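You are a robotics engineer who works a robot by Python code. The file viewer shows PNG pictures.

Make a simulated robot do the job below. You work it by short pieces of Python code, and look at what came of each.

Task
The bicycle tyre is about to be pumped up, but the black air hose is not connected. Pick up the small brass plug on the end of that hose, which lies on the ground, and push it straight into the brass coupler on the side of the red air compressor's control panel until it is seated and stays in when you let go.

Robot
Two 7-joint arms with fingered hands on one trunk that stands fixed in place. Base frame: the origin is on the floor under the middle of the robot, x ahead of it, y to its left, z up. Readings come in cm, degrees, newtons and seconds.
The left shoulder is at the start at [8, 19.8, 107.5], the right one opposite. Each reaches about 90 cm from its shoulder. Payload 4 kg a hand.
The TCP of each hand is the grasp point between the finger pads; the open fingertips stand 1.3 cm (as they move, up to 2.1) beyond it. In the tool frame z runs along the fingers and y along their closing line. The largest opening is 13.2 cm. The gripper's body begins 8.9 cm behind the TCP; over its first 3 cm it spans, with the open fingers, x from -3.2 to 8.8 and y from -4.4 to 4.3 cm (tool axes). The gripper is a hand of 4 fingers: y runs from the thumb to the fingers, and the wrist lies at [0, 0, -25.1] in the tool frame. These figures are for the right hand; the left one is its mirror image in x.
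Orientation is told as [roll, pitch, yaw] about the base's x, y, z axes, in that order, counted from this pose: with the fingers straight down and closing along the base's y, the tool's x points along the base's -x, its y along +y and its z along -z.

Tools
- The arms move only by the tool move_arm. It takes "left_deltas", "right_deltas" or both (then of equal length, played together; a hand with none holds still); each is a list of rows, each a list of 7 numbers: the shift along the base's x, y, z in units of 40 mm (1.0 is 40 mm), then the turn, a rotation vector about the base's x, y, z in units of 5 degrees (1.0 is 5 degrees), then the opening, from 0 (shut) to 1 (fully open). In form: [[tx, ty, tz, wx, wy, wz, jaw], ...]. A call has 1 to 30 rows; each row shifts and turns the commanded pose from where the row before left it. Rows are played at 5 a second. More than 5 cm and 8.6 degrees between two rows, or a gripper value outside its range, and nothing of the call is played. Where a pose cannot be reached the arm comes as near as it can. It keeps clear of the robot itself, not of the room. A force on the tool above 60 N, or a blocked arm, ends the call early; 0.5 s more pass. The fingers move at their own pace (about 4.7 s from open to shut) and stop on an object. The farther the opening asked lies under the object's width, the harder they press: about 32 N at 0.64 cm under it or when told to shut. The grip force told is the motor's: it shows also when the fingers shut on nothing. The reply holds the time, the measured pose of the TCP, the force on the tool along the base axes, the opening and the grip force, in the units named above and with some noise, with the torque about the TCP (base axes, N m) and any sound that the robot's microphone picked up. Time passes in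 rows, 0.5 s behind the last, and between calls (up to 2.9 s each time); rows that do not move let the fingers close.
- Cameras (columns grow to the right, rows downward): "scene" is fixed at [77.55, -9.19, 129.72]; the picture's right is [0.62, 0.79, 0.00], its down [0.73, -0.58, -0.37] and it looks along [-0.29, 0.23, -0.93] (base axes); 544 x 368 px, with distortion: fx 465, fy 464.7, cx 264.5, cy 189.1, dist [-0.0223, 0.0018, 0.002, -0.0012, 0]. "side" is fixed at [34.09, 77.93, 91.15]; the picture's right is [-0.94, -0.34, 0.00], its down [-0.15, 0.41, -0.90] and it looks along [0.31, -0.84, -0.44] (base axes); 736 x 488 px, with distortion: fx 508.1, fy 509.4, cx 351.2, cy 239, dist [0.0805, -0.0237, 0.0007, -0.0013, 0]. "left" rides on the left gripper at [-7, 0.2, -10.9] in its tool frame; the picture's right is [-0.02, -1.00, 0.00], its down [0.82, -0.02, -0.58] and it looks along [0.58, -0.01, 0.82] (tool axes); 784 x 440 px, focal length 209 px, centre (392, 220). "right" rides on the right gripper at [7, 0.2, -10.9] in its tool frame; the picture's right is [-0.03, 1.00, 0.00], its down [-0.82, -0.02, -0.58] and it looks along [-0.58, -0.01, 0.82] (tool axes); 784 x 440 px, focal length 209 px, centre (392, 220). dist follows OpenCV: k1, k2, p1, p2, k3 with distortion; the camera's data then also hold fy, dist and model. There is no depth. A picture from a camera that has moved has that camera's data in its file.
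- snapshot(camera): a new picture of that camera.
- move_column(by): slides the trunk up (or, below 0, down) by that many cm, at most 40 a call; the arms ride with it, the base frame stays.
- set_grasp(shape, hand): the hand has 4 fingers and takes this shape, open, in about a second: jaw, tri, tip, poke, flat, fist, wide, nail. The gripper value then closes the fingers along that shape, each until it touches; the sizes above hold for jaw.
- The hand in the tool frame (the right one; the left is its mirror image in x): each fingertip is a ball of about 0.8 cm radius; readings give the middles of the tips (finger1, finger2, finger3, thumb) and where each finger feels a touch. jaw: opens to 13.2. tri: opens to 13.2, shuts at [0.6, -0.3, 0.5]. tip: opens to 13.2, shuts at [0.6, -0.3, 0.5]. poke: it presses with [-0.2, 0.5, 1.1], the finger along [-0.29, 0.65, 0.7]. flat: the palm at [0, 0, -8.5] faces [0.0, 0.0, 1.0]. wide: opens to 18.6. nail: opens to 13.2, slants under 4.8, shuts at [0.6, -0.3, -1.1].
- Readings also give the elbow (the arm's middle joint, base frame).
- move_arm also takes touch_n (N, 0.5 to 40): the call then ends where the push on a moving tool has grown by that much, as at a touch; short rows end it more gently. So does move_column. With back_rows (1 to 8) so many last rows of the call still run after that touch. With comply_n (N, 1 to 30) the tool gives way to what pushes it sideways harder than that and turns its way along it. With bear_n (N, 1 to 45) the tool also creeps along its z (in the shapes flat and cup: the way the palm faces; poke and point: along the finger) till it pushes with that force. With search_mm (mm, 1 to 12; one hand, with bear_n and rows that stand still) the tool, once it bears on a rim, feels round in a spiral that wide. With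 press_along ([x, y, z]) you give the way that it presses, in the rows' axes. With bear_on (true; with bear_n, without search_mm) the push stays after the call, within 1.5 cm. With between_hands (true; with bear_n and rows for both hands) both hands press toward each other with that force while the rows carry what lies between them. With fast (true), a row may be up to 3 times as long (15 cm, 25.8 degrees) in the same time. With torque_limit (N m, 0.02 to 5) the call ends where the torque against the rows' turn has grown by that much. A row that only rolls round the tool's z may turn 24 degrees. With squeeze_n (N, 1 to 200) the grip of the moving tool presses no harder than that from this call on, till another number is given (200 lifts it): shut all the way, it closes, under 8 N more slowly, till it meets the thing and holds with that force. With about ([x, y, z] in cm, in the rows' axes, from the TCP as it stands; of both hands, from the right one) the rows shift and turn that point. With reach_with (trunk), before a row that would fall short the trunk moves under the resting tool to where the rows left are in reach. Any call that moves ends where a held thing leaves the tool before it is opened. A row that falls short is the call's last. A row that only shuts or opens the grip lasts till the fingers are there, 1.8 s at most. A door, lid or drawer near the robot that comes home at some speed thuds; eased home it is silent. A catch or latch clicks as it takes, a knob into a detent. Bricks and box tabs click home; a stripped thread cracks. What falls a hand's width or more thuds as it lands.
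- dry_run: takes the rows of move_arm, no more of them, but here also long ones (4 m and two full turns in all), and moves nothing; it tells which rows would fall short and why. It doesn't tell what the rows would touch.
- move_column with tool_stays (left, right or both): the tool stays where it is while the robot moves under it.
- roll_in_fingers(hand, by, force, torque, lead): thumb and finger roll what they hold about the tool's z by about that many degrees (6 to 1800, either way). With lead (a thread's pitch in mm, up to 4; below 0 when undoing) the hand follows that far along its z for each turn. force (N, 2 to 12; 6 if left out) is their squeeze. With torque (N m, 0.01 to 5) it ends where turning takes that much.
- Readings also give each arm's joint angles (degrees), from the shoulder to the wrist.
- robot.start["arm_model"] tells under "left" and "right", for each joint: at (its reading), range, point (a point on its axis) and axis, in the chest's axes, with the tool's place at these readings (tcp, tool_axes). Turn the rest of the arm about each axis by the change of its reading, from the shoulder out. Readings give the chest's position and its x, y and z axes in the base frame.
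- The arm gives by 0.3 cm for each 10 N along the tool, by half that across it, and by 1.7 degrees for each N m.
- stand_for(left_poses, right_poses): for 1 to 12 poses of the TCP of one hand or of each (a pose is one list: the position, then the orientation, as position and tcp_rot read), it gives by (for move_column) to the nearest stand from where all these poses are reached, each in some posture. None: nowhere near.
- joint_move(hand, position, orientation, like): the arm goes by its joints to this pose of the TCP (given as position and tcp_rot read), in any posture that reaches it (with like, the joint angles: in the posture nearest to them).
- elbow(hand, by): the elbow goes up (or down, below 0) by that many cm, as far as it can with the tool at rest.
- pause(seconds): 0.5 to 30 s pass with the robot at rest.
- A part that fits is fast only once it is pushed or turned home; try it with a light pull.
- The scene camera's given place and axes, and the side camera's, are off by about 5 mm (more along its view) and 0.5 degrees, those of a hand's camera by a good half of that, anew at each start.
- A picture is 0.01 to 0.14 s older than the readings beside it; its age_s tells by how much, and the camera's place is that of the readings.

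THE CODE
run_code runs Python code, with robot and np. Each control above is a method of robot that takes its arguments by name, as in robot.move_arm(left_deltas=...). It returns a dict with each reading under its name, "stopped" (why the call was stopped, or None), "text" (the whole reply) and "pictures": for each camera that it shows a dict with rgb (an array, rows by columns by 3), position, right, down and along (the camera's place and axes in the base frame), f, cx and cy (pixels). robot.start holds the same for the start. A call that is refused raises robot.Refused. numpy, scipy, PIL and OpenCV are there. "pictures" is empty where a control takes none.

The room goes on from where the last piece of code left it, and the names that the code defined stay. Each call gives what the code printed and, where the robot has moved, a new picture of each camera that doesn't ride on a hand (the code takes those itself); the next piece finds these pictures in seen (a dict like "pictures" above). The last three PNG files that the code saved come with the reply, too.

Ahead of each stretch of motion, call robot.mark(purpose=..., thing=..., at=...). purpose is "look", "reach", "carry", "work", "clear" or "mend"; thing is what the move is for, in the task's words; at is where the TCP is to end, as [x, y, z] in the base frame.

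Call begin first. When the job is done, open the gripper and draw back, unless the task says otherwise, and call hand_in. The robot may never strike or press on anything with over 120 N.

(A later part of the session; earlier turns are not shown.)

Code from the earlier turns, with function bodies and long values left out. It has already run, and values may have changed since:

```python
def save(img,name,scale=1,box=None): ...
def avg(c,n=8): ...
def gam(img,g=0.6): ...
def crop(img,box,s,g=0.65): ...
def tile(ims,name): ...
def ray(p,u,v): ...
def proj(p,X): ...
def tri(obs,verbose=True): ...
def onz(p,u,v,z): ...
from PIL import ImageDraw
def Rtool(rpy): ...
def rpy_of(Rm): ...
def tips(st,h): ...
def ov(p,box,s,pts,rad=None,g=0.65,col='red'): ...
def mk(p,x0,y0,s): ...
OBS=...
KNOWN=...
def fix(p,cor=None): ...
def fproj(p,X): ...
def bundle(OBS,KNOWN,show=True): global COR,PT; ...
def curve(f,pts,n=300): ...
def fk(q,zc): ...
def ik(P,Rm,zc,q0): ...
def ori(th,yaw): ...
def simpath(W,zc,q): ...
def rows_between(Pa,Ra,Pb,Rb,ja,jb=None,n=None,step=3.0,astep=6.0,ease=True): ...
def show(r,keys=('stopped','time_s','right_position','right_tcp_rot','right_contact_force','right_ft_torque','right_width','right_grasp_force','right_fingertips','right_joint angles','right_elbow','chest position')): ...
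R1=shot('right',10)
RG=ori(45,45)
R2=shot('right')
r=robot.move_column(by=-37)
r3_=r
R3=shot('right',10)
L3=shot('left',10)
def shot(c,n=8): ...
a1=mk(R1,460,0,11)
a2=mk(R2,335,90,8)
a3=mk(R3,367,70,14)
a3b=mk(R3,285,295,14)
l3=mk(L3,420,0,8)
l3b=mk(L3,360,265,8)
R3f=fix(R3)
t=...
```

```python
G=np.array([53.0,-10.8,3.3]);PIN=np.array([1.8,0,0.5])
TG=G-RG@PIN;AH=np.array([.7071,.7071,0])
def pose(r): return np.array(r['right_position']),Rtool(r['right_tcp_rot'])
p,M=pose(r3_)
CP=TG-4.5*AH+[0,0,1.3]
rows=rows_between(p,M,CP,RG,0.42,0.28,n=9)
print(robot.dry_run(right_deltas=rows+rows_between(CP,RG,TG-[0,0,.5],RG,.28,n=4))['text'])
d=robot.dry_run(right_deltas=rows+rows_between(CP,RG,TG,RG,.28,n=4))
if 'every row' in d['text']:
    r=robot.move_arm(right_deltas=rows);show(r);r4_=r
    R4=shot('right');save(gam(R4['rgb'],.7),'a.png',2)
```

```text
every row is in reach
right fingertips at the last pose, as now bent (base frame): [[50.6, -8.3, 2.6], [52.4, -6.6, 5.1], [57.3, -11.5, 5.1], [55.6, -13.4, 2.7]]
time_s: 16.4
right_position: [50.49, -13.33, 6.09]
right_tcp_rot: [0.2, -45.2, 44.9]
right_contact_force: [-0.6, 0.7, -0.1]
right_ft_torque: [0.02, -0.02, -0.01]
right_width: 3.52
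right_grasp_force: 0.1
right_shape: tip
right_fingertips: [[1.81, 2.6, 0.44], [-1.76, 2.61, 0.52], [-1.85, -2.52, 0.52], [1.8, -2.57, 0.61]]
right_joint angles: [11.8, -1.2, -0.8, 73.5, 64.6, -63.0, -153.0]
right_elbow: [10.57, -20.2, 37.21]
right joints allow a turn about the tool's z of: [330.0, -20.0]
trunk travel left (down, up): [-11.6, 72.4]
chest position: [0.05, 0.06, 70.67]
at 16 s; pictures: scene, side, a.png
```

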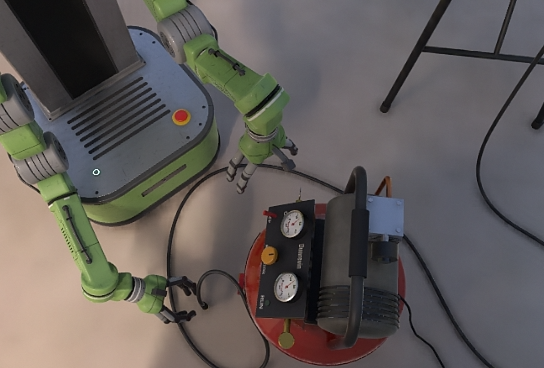

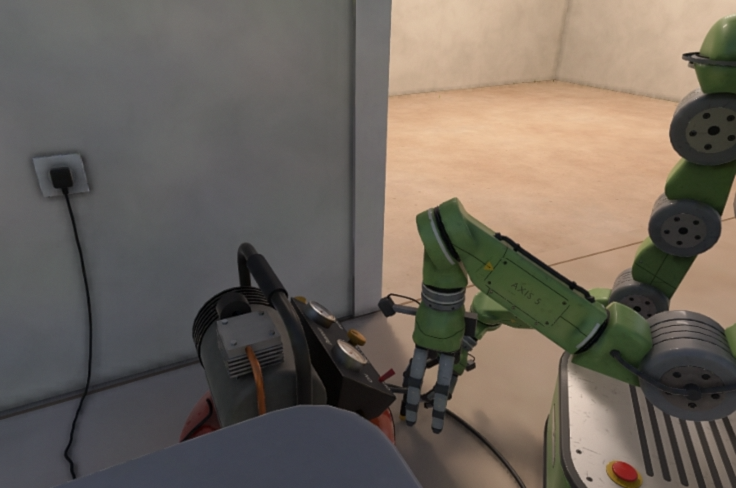

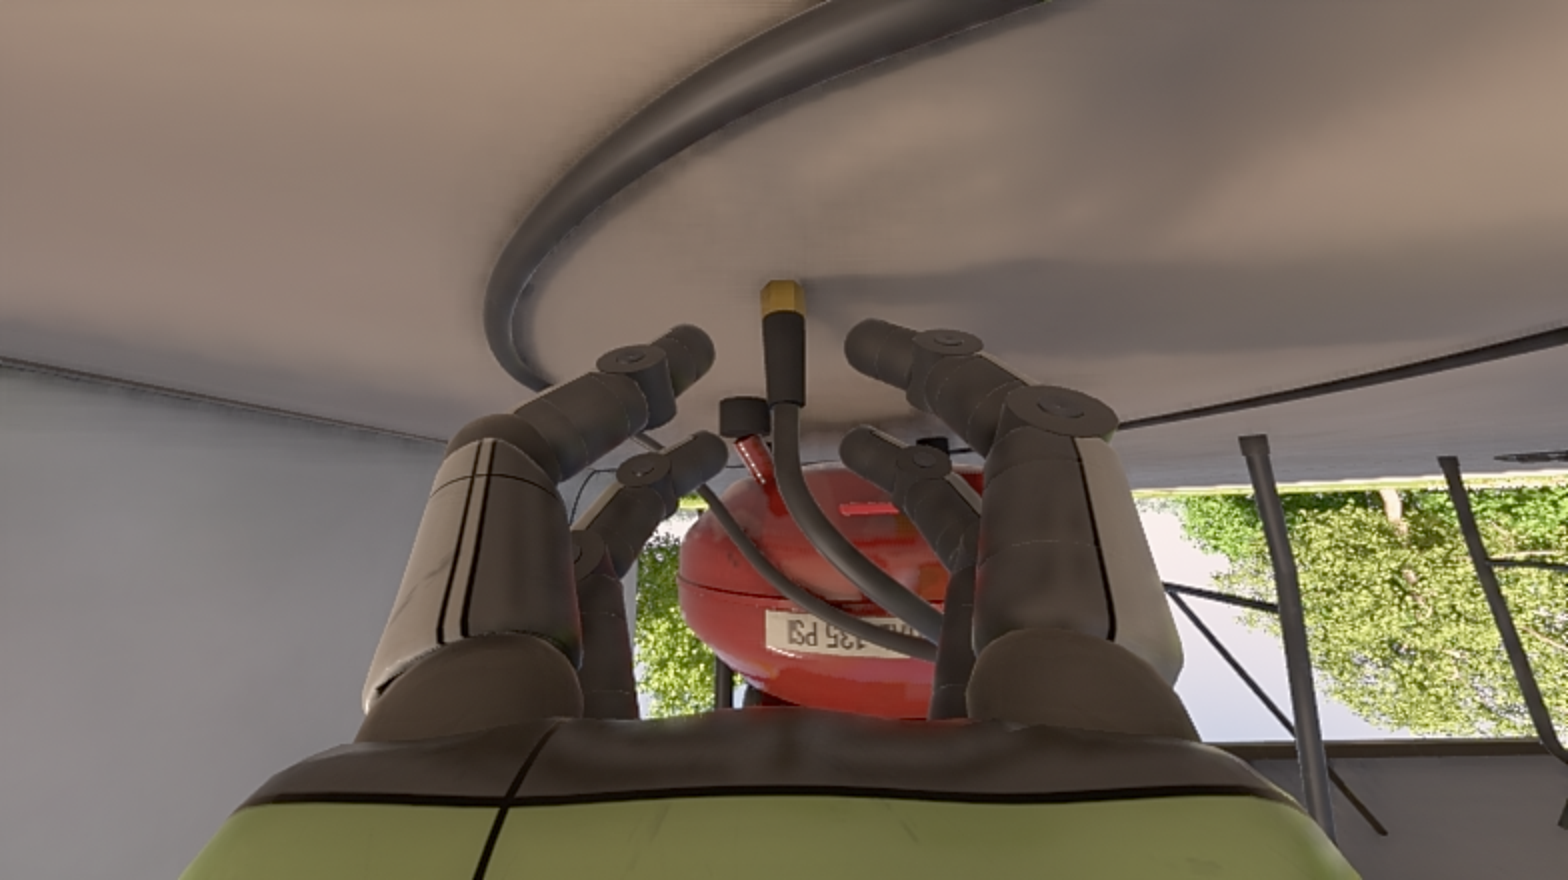

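```python
R4=shot('right');S4=shot('scene');L4=shot('left')
T4=tips(r4_,'right')
pl=[[53,-10.8,z] for z in(0,1,3.3,5.05)]
ov(fix(R4),(320,125,460,250),10,list(T4)+pl,0.8,.6).save('a.png')
tile([ov(fix(S4),(150,265,230,335),10,list(T4)+pl,0.8),ov(fix(L4),(530,0,690,140),5,list(T4)+pl,0.8)],'b.png')
```

```text
at 16 s; pictures: a.png, b.png
```

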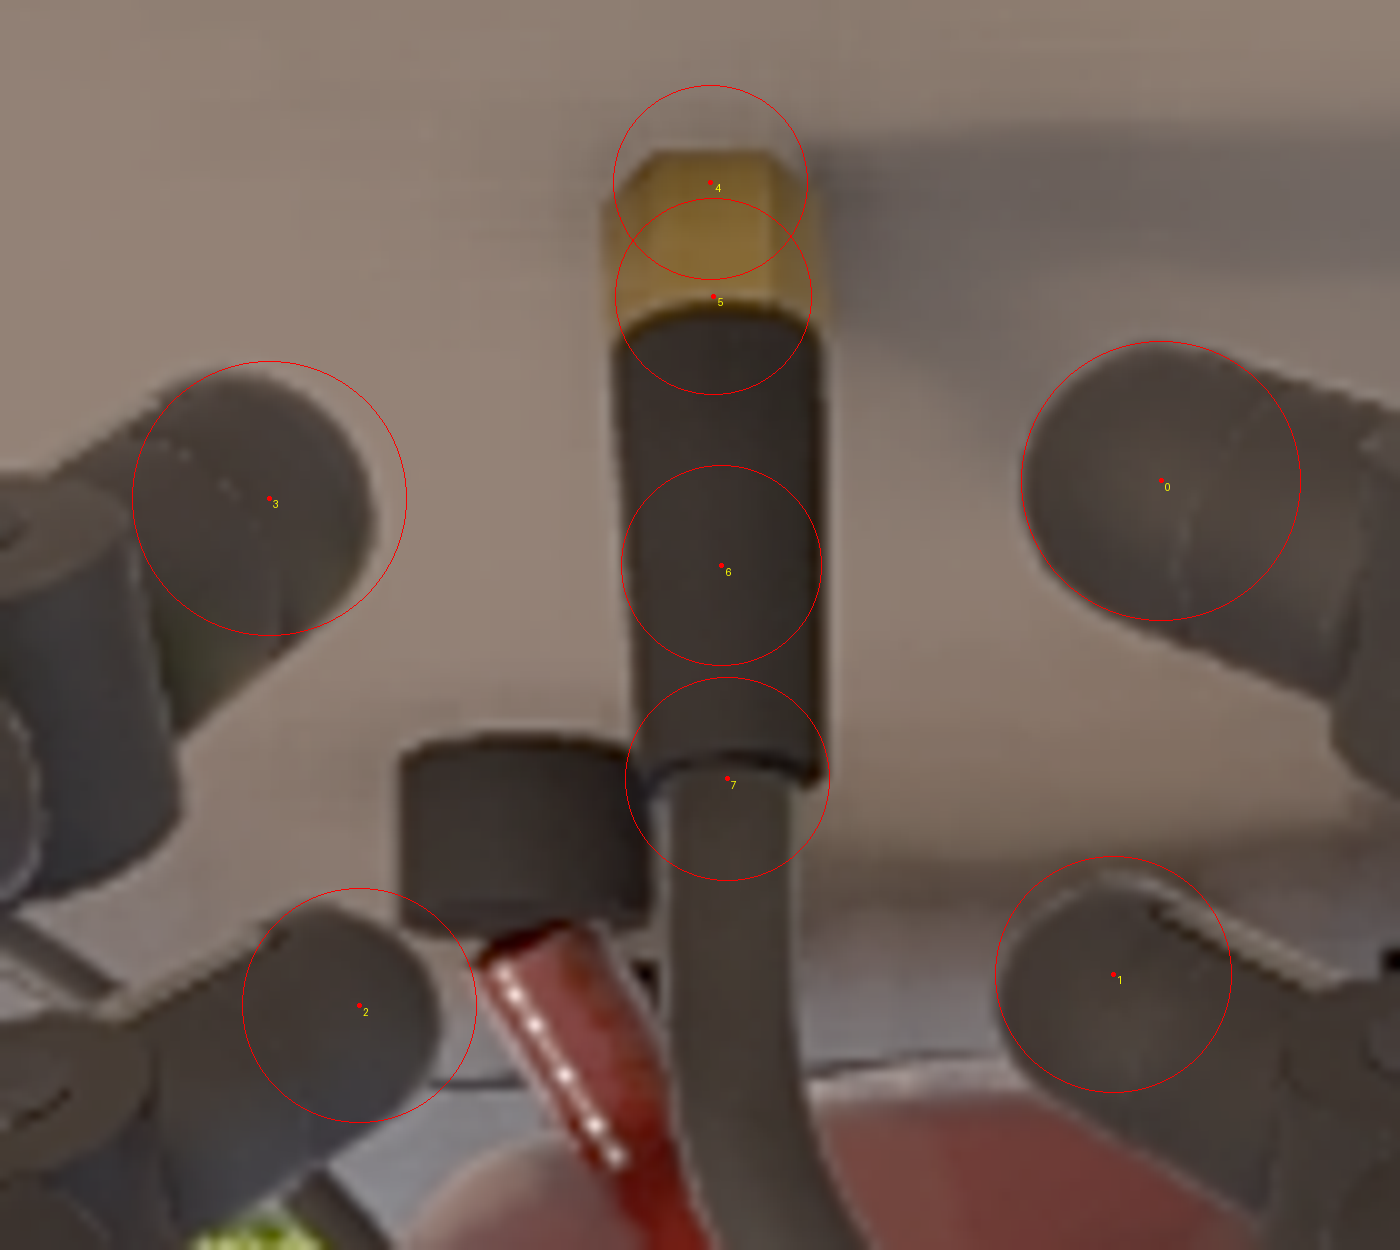

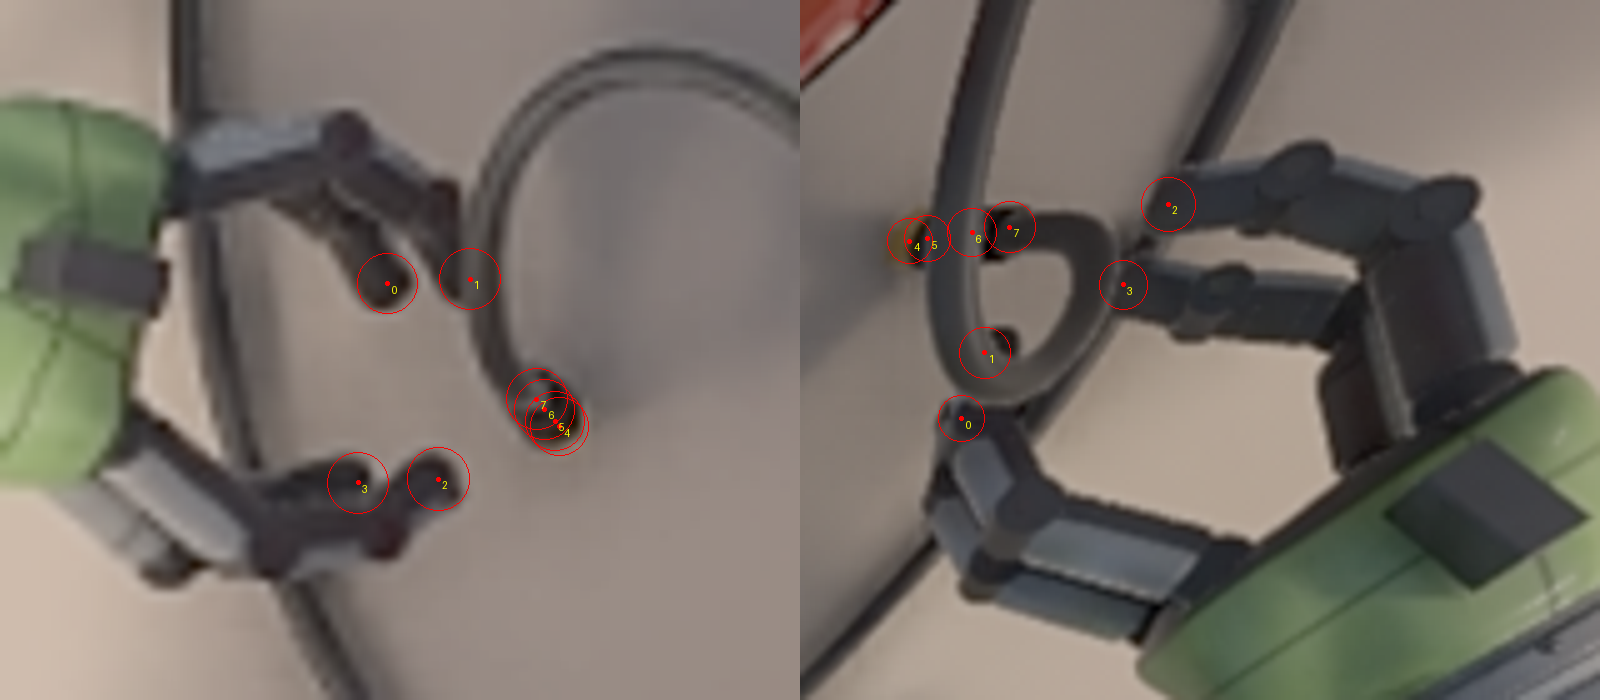

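```python
G=np.array([52.91,-10.72,3.3]);TG=G-RG@PIN
p,M=pose(r4_)
r=robot.move_arm(right_deltas=rows_between(p,RG,TG,RG,0.28,0.22,n=6));show(r);r5_=r
R5=shot('right');S5=shot('scene');L5=shot('left')
T5=tips(r5_,'right');print(T5.round(2),(T5[0]+T5[3])/2)
ov(fix(R5),(320,125,460,250),10,list(T5)+pl,None,.6).save('a.png')
tile([ov(fix(S5),(165,270,235,340),12,list(T5)+pl,None),ov(fix(L5),(520,0,640,110),7,list(T5)+pl,None)],'b.png')
```

```text
time_s: 18.0
right_position: [53.5, -10.04, 4.79]
right_tcp_rot: [0.2, -45.3, 44.9]
right_contact_force: [-0.7, -0.4, -0.3]
right_ft_torque: [0.01, -0.02, 0.02]
right_width: 2.86
right_grasp_force: 0.0
right_shape: tip
right_fingertips: [[1.83, 2.3, 0.57], [-1.8, 2.28, 0.5], [-1.78, -2.27, 0.54], [1.87, -2.3, 0.57]]
right_joint angles: [5.3, 5.9, -2.8, 64.7, 63.3, -54.5, -154.0]
right_elbow: [14.3, -20.3, 37.42]
right joints allow a turn about the tool's z of: [350.0, -10.0]
trunk travel left (down, up): [-11.6, 72.4]
chest position: [0.06, 0.07, 70.67]
[[ 51.25  -9.04   3.09]
 [ 53.03  -7.28   5.72]
 [ 56.26 -10.49   5.67]
 [ 54.48 -12.31   3.05]] [ 52.86383312 -10.67114119   3.07408844]
at 18 s; pictures: scene, side, a.png, b.png
```

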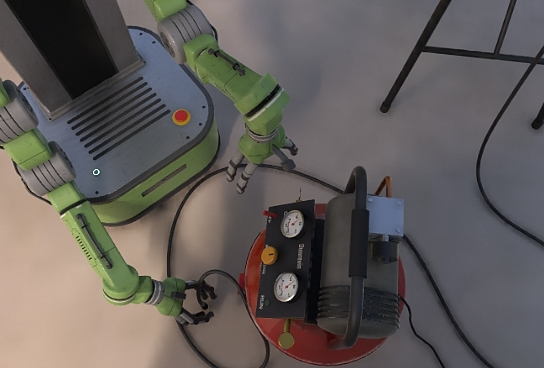

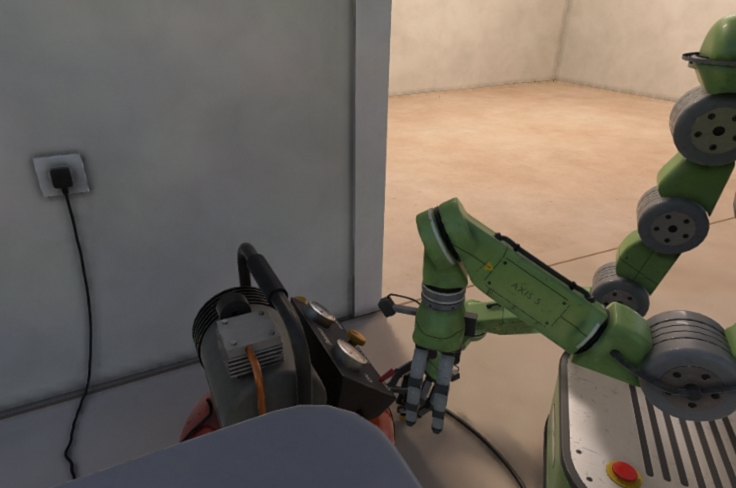

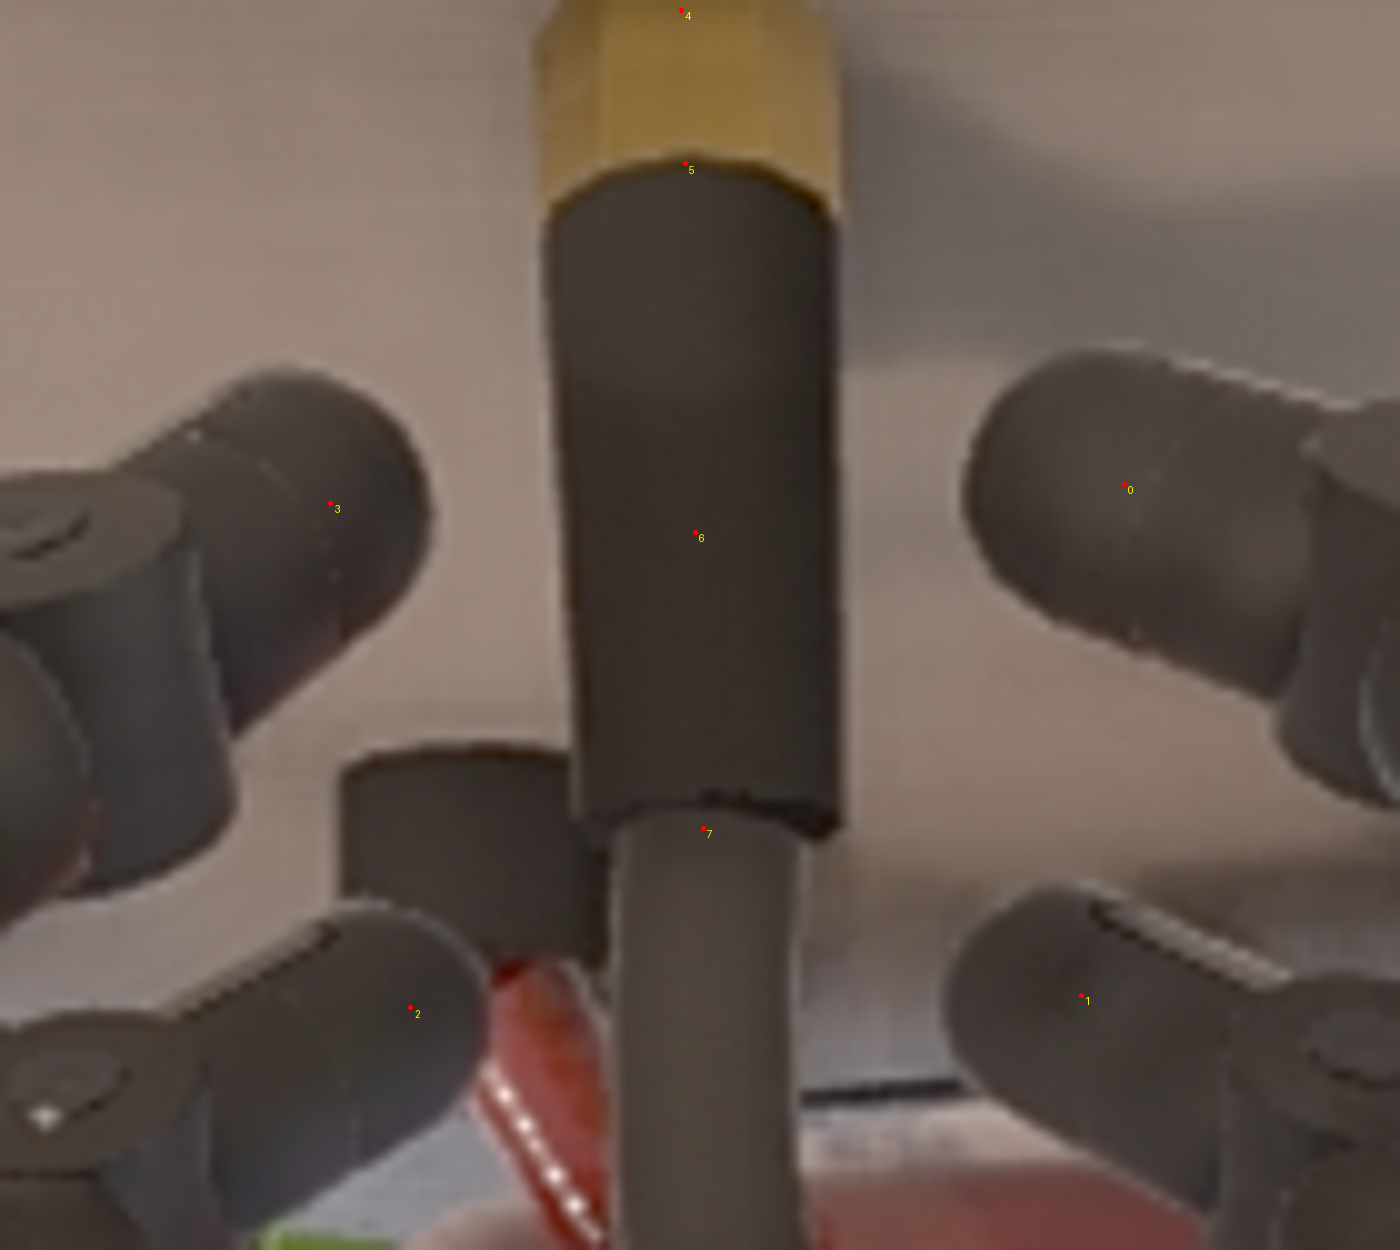

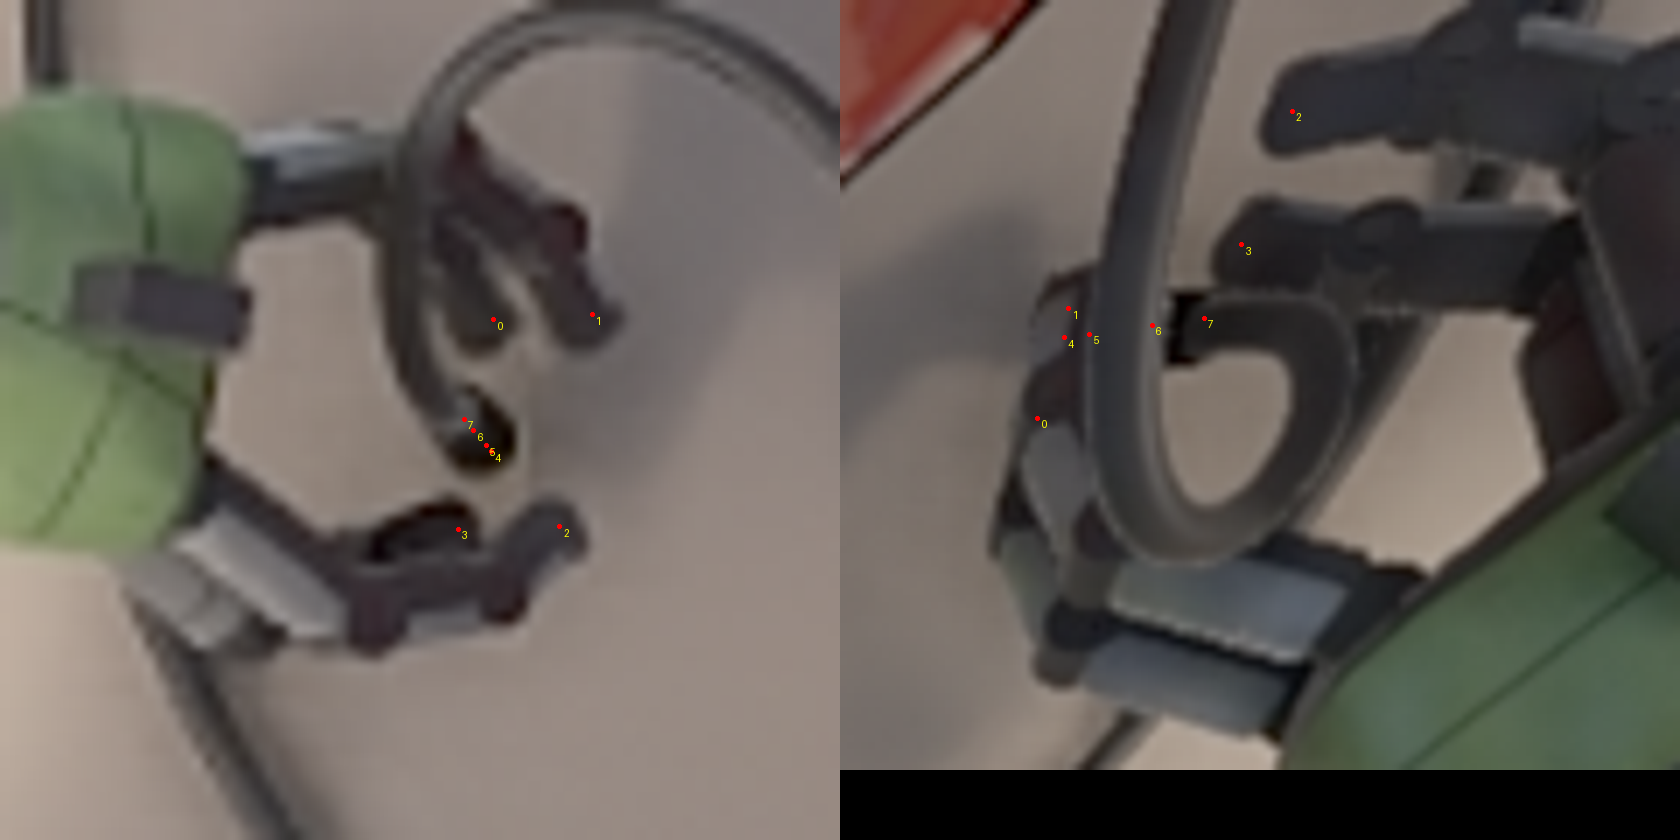

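```python
r=robot.move_arm(right_deltas=[[0,0,0,0,0,0,j] for j in(0.18,0.14,0.1,0.05,0)],squeeze_n=25);show(r);r6_=r
R6=shot('right');S6=shot('scene')
T6=tips(r6_,'right');print(T6.round(2),(T6[0]+T6[3])/2)
tile([ov(fix(R6),(320,105,460,250),7,list(T6)+pl,None,.6),ov(fix(S6),(165,270,235,340),10,list(T6)+pl,None)],'a.png')
```

```text
time_s: 19.9
right_position: [53.7, -10.02, 4.9]
right_tcp_rot: [0.1, -45.3, 44.9]
right_contact_force: [-0.1, 0.6, 0.5]
right_mean force: [-0.11, 0.12, -0.06]
right_ft_torque: [0.0, 0.02, 0.0]
right_width: 1.33
right_grasp_force: 10.9
right_shape: tip
right_fingertips: [[1.78, 1.2, 0.37], [-1.84, 0.59, 0.13], [-1.76, -0.65, 0.15], [1.79, -1.37, 0.43]]
right_touch: [[1.76, 0.7, 0.51], -, -, [1.8, -0.83, 0.55]]
right_joint angles: [5.2, 6.0, -2.9, 64.6, 63.3, -54.3, -154.0]
right_elbow: [14.3, -20.3, 37.42]
right joints allow a turn about the tool's z of: [350.0, -10.0]
trunk travel left (down, up): [-11.6, 72.4]
chest position: [0.06, 0.07, 70.68]
[[ 52.15  -9.87   3.38]
 [ 54.27  -8.62   6.12]
 [ 55.11  -9.53   6.04]
 [ 53.99 -11.66   3.32]] [ 53.07161278 -10.76521068   3.34976114]
at 20 s; pictures: scene, side, a.png
```

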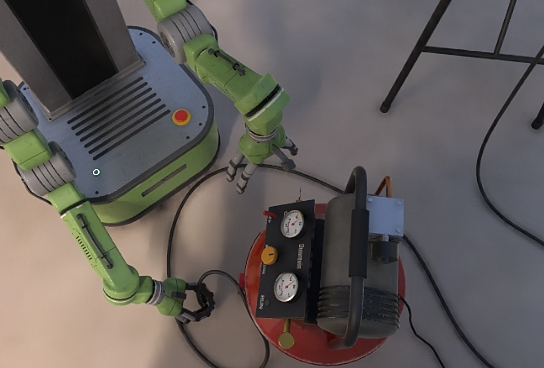

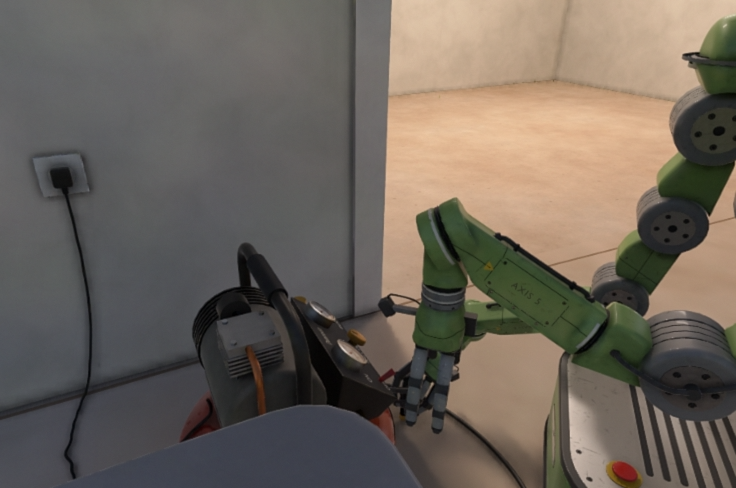

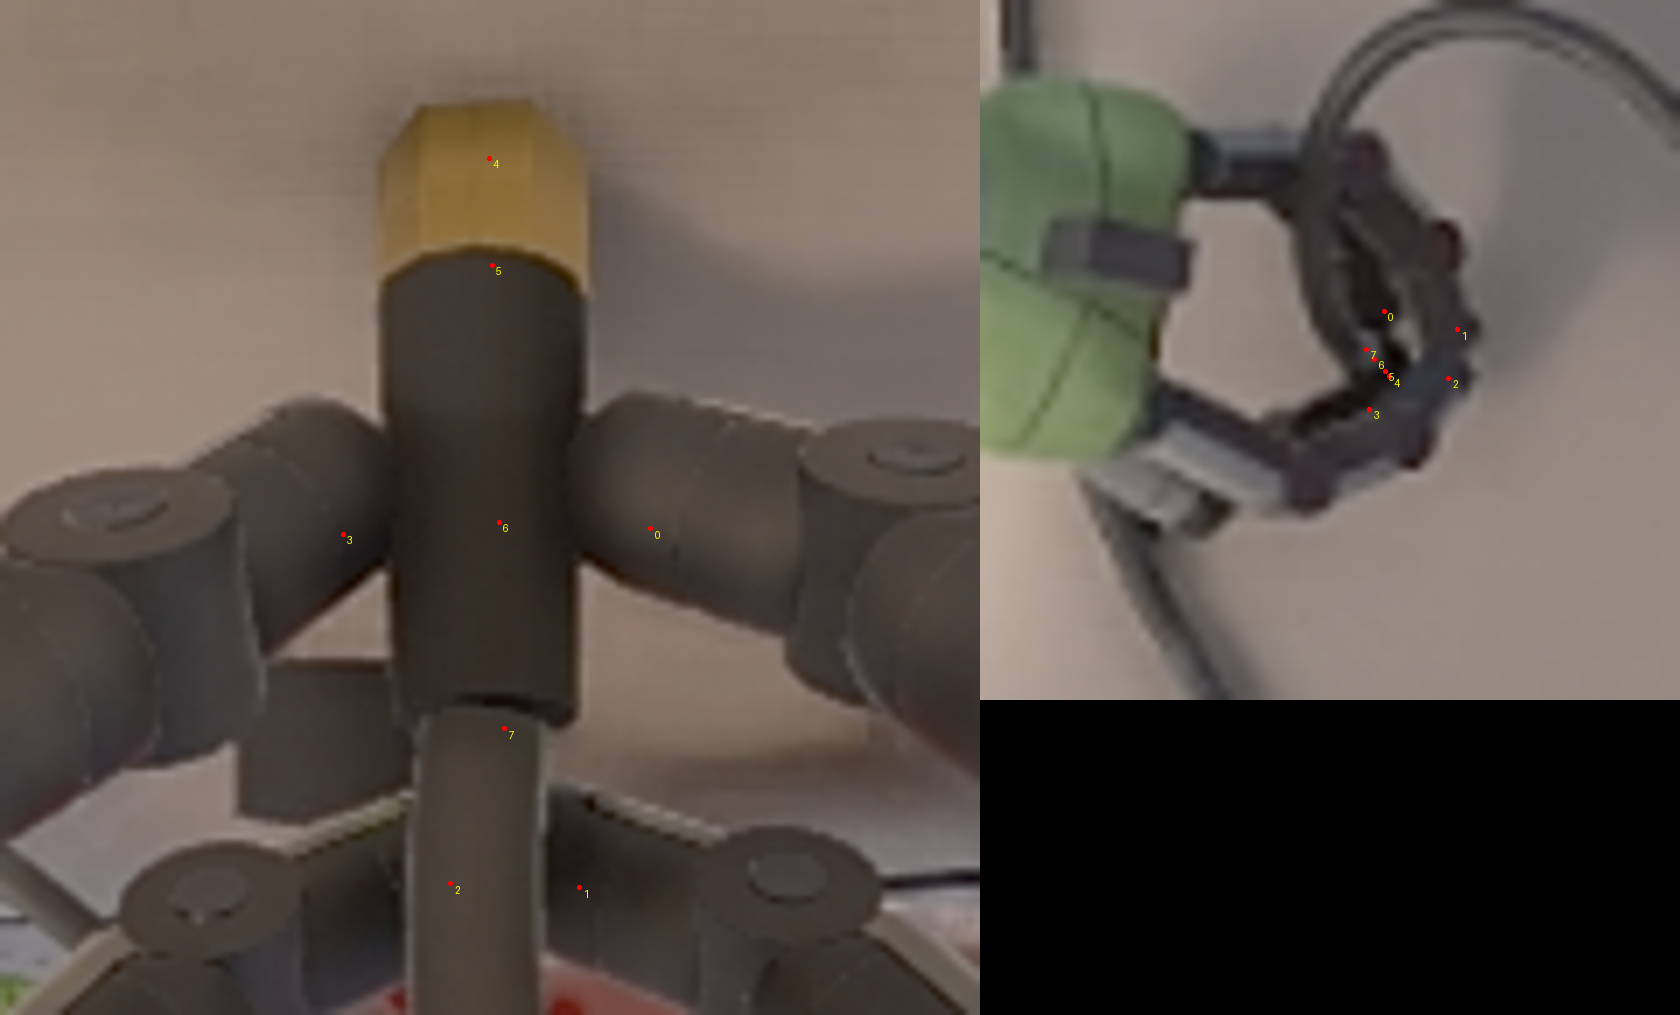

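```python
robot.mark(purpose='carry',thing='brass plug on the air hose',at=[74.8,-1.0,42])
p,M=pose(r6_)
r=robot.move_arm(right_deltas=[[0,0,z/4,0,0,0,0] for z in(0.4,0.8,1.2,1.6,2,2)]);show(r);r7_=r
R7=shot('right');L7=shot('left')
save(gam(R7['rgb'],.7),'b.png',2)
tile([crop(R7['rgb'],(320,70,460,250),6,.6),crop(L7['rgb'],(520,0,700,140),5)],'a.png')
```

```text
time_s: 21.5
right_position: [53.6, -10.07, 12.91]
right_tcp_rot: [0.1, -45.1, 44.9]
right_contact_force: [0.0, 0.4, -0.3]
right_ft_torque: [0.01, -0.01, -0.01]
right_width: 1.28
right_grasp_force: 25.5
right_shape: tip
right_fingertips: [[1.78, 1.2, 0.37], [-1.77, 0.5, 0.11], [-1.83, -0.51, 0.09], [1.83, -1.28, 0.37]]
right_touch: [[1.82, 0.77, 0.42], -, -, [1.83, -0.74, 0.49]]
right_joint angles: [5.1, -4.1, 6.2, 82.3, 58.4, -68.8, -134.4]
right_elbow: [10.65, -19.82, 37.01]
right joints allow a turn about the tool's z of: [310.0, -30.0]
trunk travel left (down, up): [-11.6, 72.4]
chest position: [0.06, 0.07, 70.67]
at 22 s; pictures: scene, side, b.png, a.png
```

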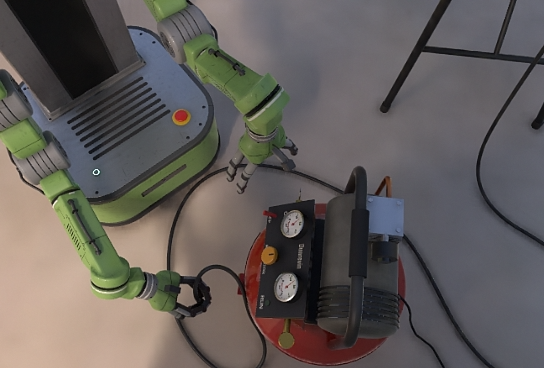

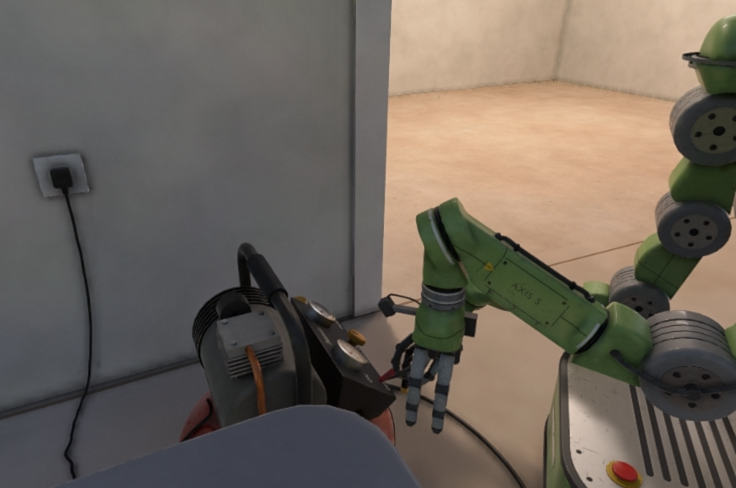

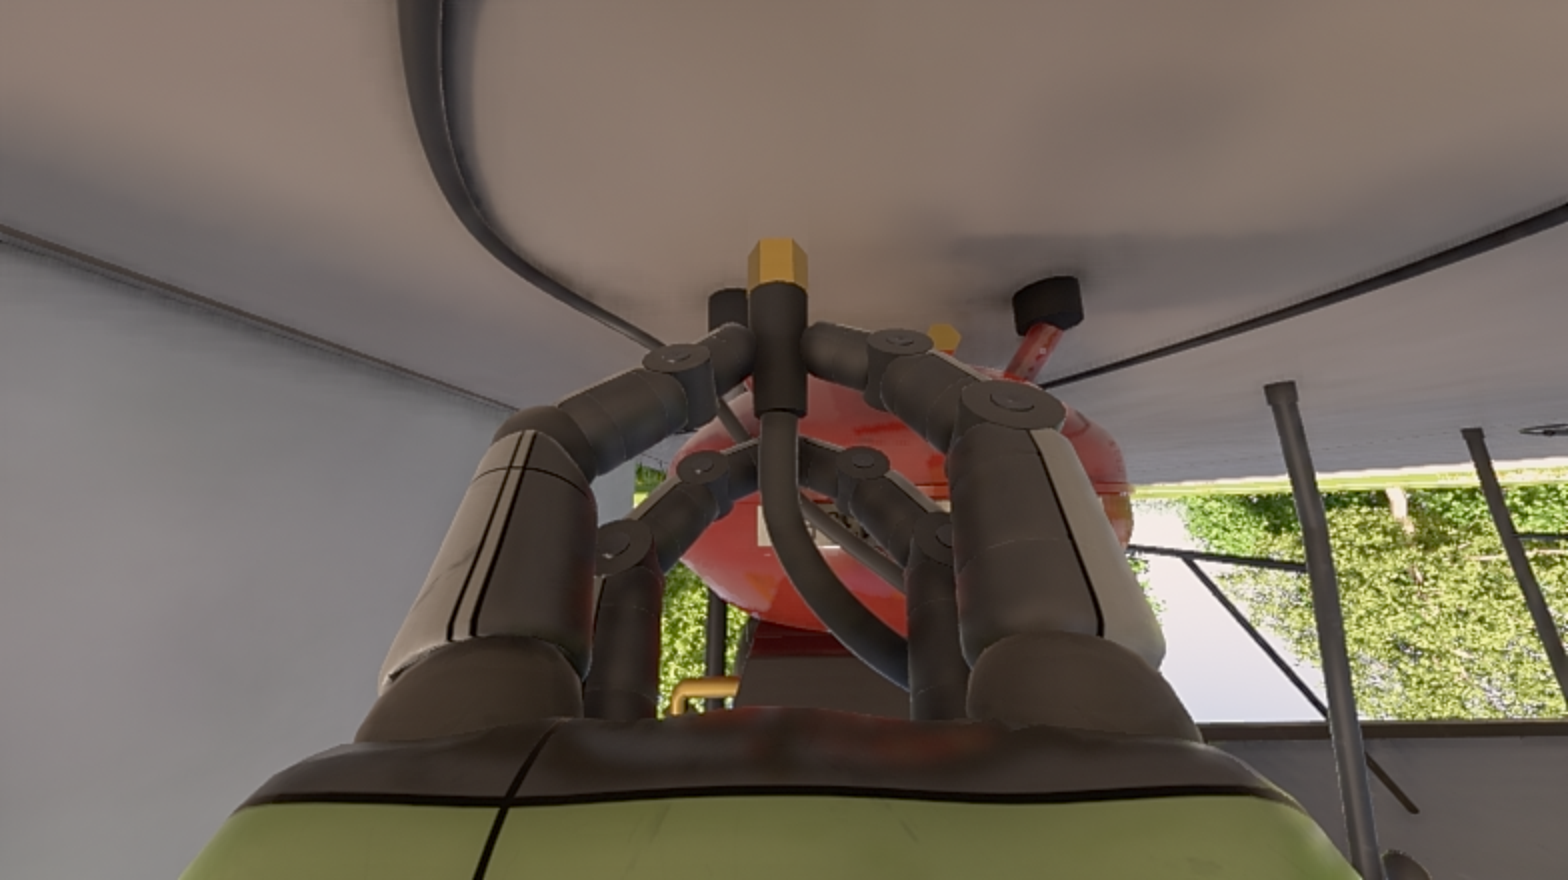

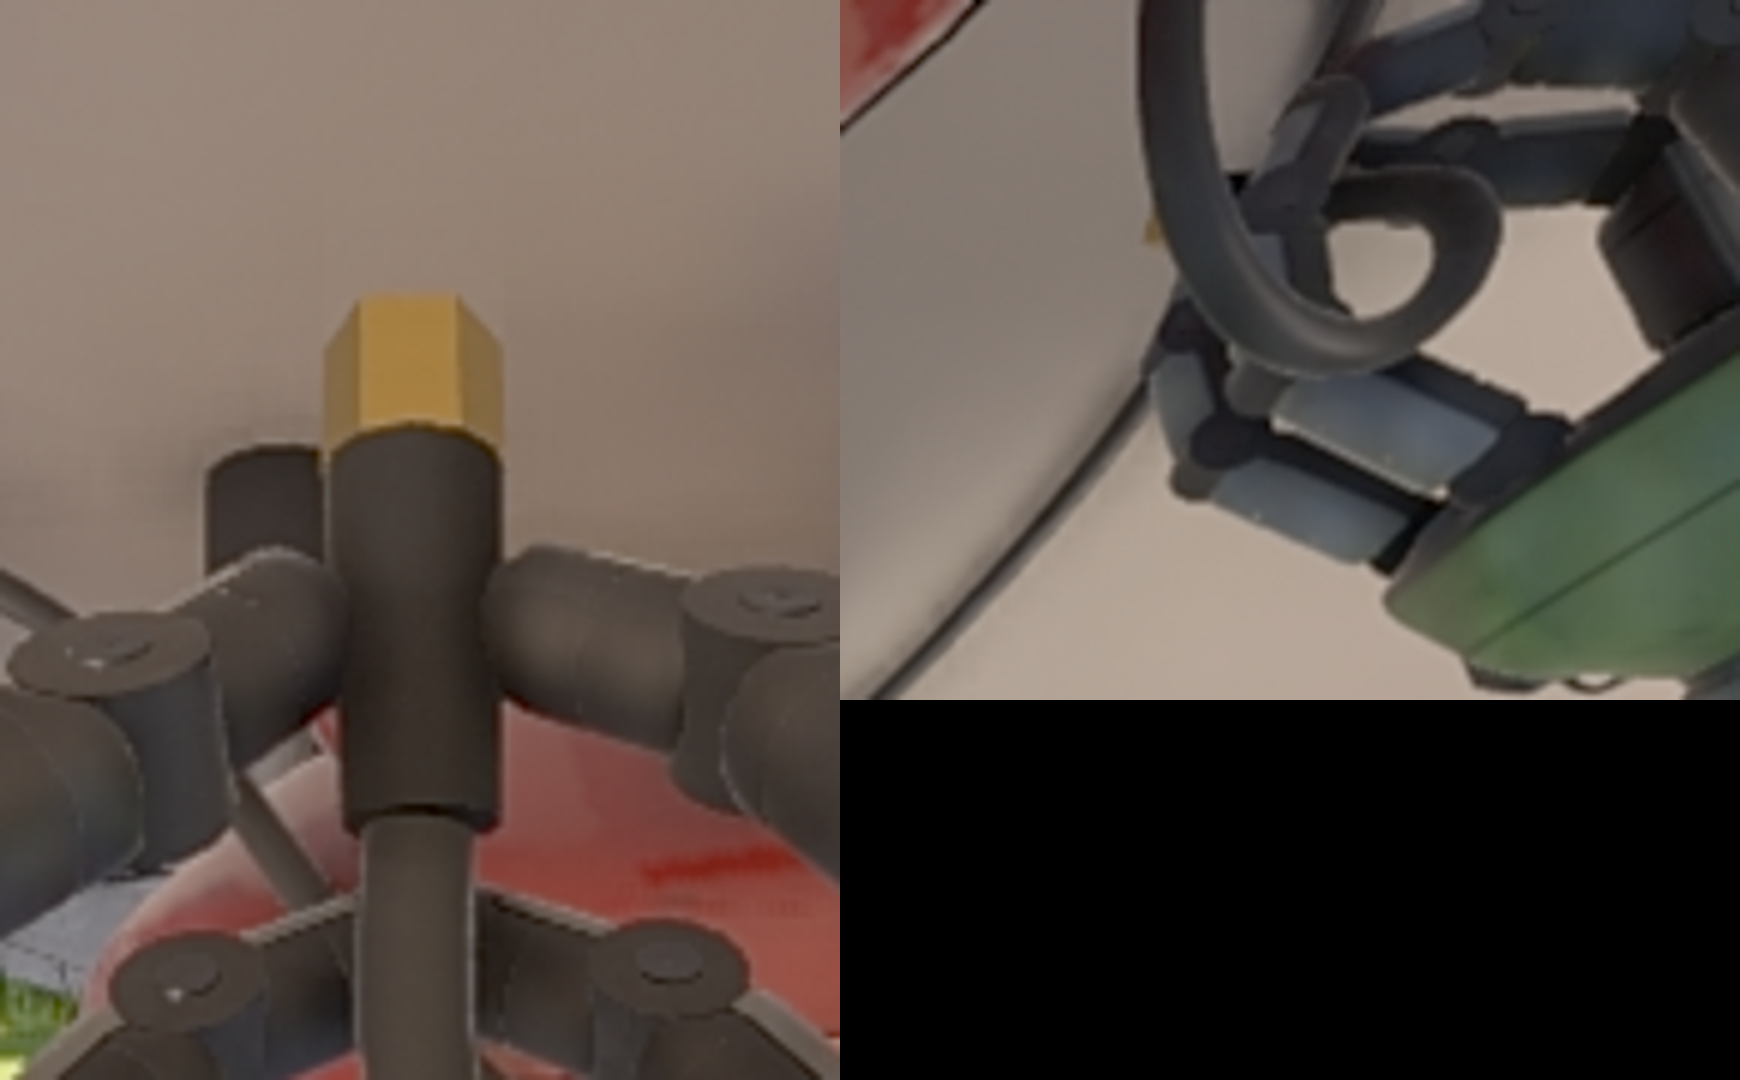

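```python
def bez(Ps,n):
    t=np.linspace(0,1,400)[:,None];Ps=np.array(Ps,float)
    c=(1-t)**3*Ps[0]+3*(1-t)**2*t*Ps[1]+3*(1-t)*t*t*Ps[2]+t**3*Ps[3]
    l=np.r_[0,np.cumsum(np.linalg.norm(np.diff(c,axis=0),axis=1))];u=np.linspace(0,1,n+1);s=(0.3*u+0.7*(3*u*u-2*u**3))*l[-1]
    return np.stack([np.interp(s,l,c[:,k]) for k in range(3)],1)
p,M=pose(r7_)
OFF=np.array([53.62,-10.05,4.88])-np.array([53.02,-10.79,0])
end=PT['coupler']+OFF+[0,0,2.2];print(end)
path=bez([p,[55,-12,34],[66,-9,43.5],end],20)
rows=[list(d/4)+[0,0,0,0] for d in np.diff(path,axis=0)]
d=robot.dry_run(right_deltas=rows+[[0,0,-.6,0,0,0,0]]*2);print(d['text'])
if 'every row' in d['text']:
    r=robot.move_arm(right_deltas=rows);show(r);r8_=r
    R8=shot('right');save(gam(R8['rgb'],.7),'b.png',2)
```

```text
[74.69989947 -0.89470554 40.60229018]
every row is in reach
right fingertips at the last pose, as now bent (base frame): [[73.1, -0.8, 34.3], [75.3, 0.3, 37.0], [76.0, -0.4, 37.0], [74.9, -2.6, 34.3]]
time_s: 25.9
right_position: [74.76, -0.89, 40.78]
right_tcp_rot: [0.1, -45.1, 45.0]
right_contact_force: [0.0, 0.2, -1.6]
right_ft_torque: [0.0, 0.0, 0.03]
right_width: 1.28
right_grasp_force: 24.9
right_shape: tip
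right_fingertips: [[1.78, 1.2, 0.37], [-1.77, 0.5, 0.11], [-1.83, -0.51, 0.09], [1.83, -1.28, 0.37]]
right_touch: [[1.93, 0.84, 0.45], -, -, [1.82, -0.73, 0.52]]
right_joint angles: [-6.6, 34.3, 18.7, 60.8, 54.3, -92.0, -98.4]
right_elbow: [32.92, -16.92, 49.65]
right joints allow a turn about the tool's z of: [280.0, -70.0]
trunk travel left (down, up): [-11.6, 72.4]
chest position: [0.21, 0.01, 70.67]
at 26 s; pictures: scene, side, b.png
```

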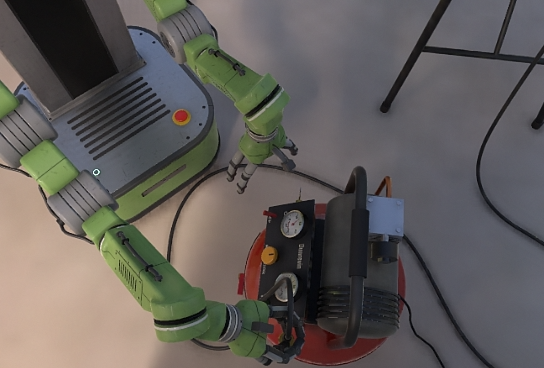

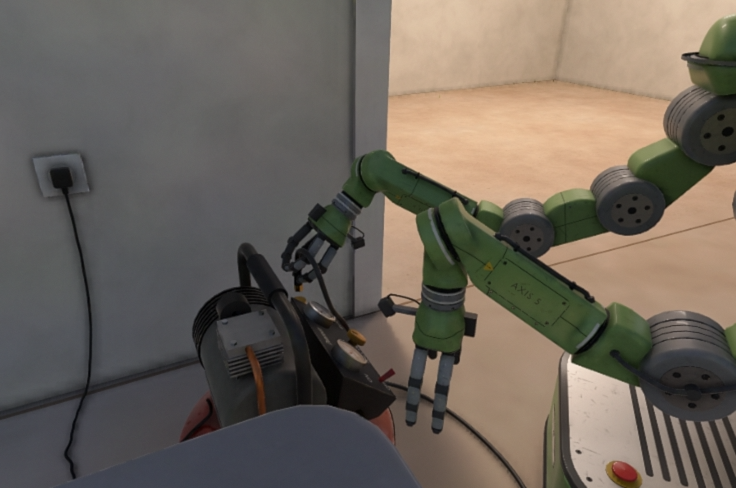

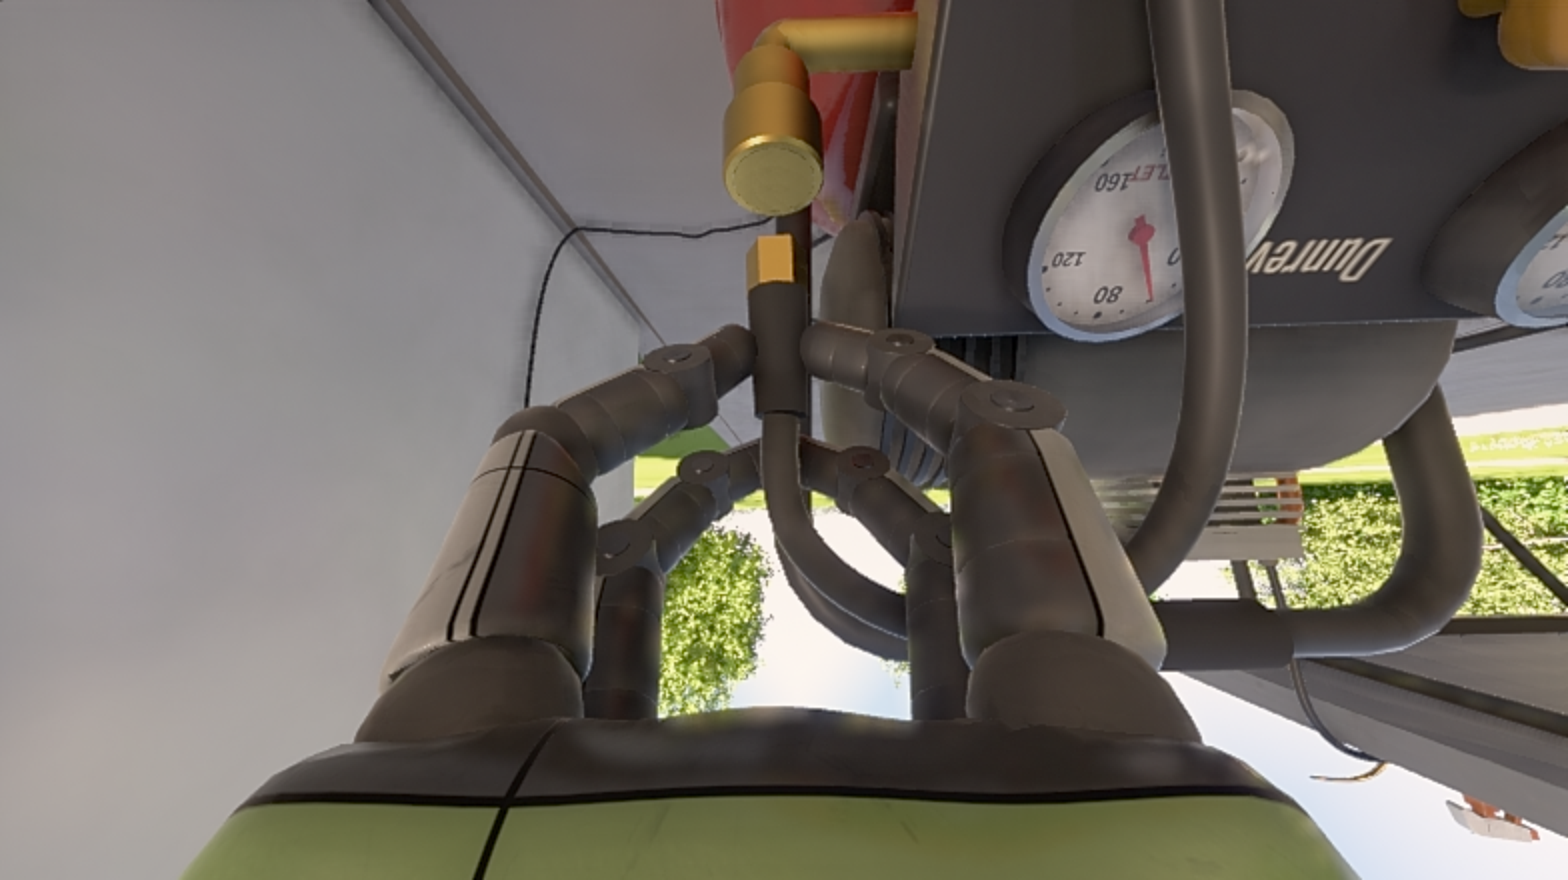

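```python
R8=shot('right',12);D8=shot('side',12);S8=shot('scene',12)
def circ(c,r,n=24): return [np.array(c)+r*np.array([np.cos(a),np.sin(a),0]) for a in np.linspace(0,2*np.pi,n,endpoint=False)]
def ovl(p,box,s,polys,g=.65):
    im=crop(p['rgb'],box,s,g);d=ImageDraw.Draw(im)
    for P_ in polys:
        for X in P_:
            u,v=fproj(p,X);x=(u+.5-box[0])*s;y=(v+.5-box[1])*s;d.ellipse([x-1.5,y-1.5,x+1.5,y+1.5],fill='cyan')
    return im
p8,M8=pose(r8_);pb=p8-OFF;print(pb,R8['position']-M8@[7,.2,-10.9])
polys=[circ(PT['coupler'],1.55),[PT['coupler']],circ(pb,.92),circ(pb+[0,0,1.4],.84),circ(pb+[0,0,5.05],.7)]
tile([ovl(fix(R8),(345,0,435,120),10,polys),ovl(fix(R8),(350,105,430,225),10,polys)],'a.png')
tile([ovl(fix(D8),(275,255,325,315),16,polys),ovl(fix(S8),(260,315,310,368),16,polys)],'b.png')
```

```text
[74.16 -1.63 35.9 ] [74.74152537 -0.9744128  40.68414407]
at 26 s; pictures: a.png, b.png
```

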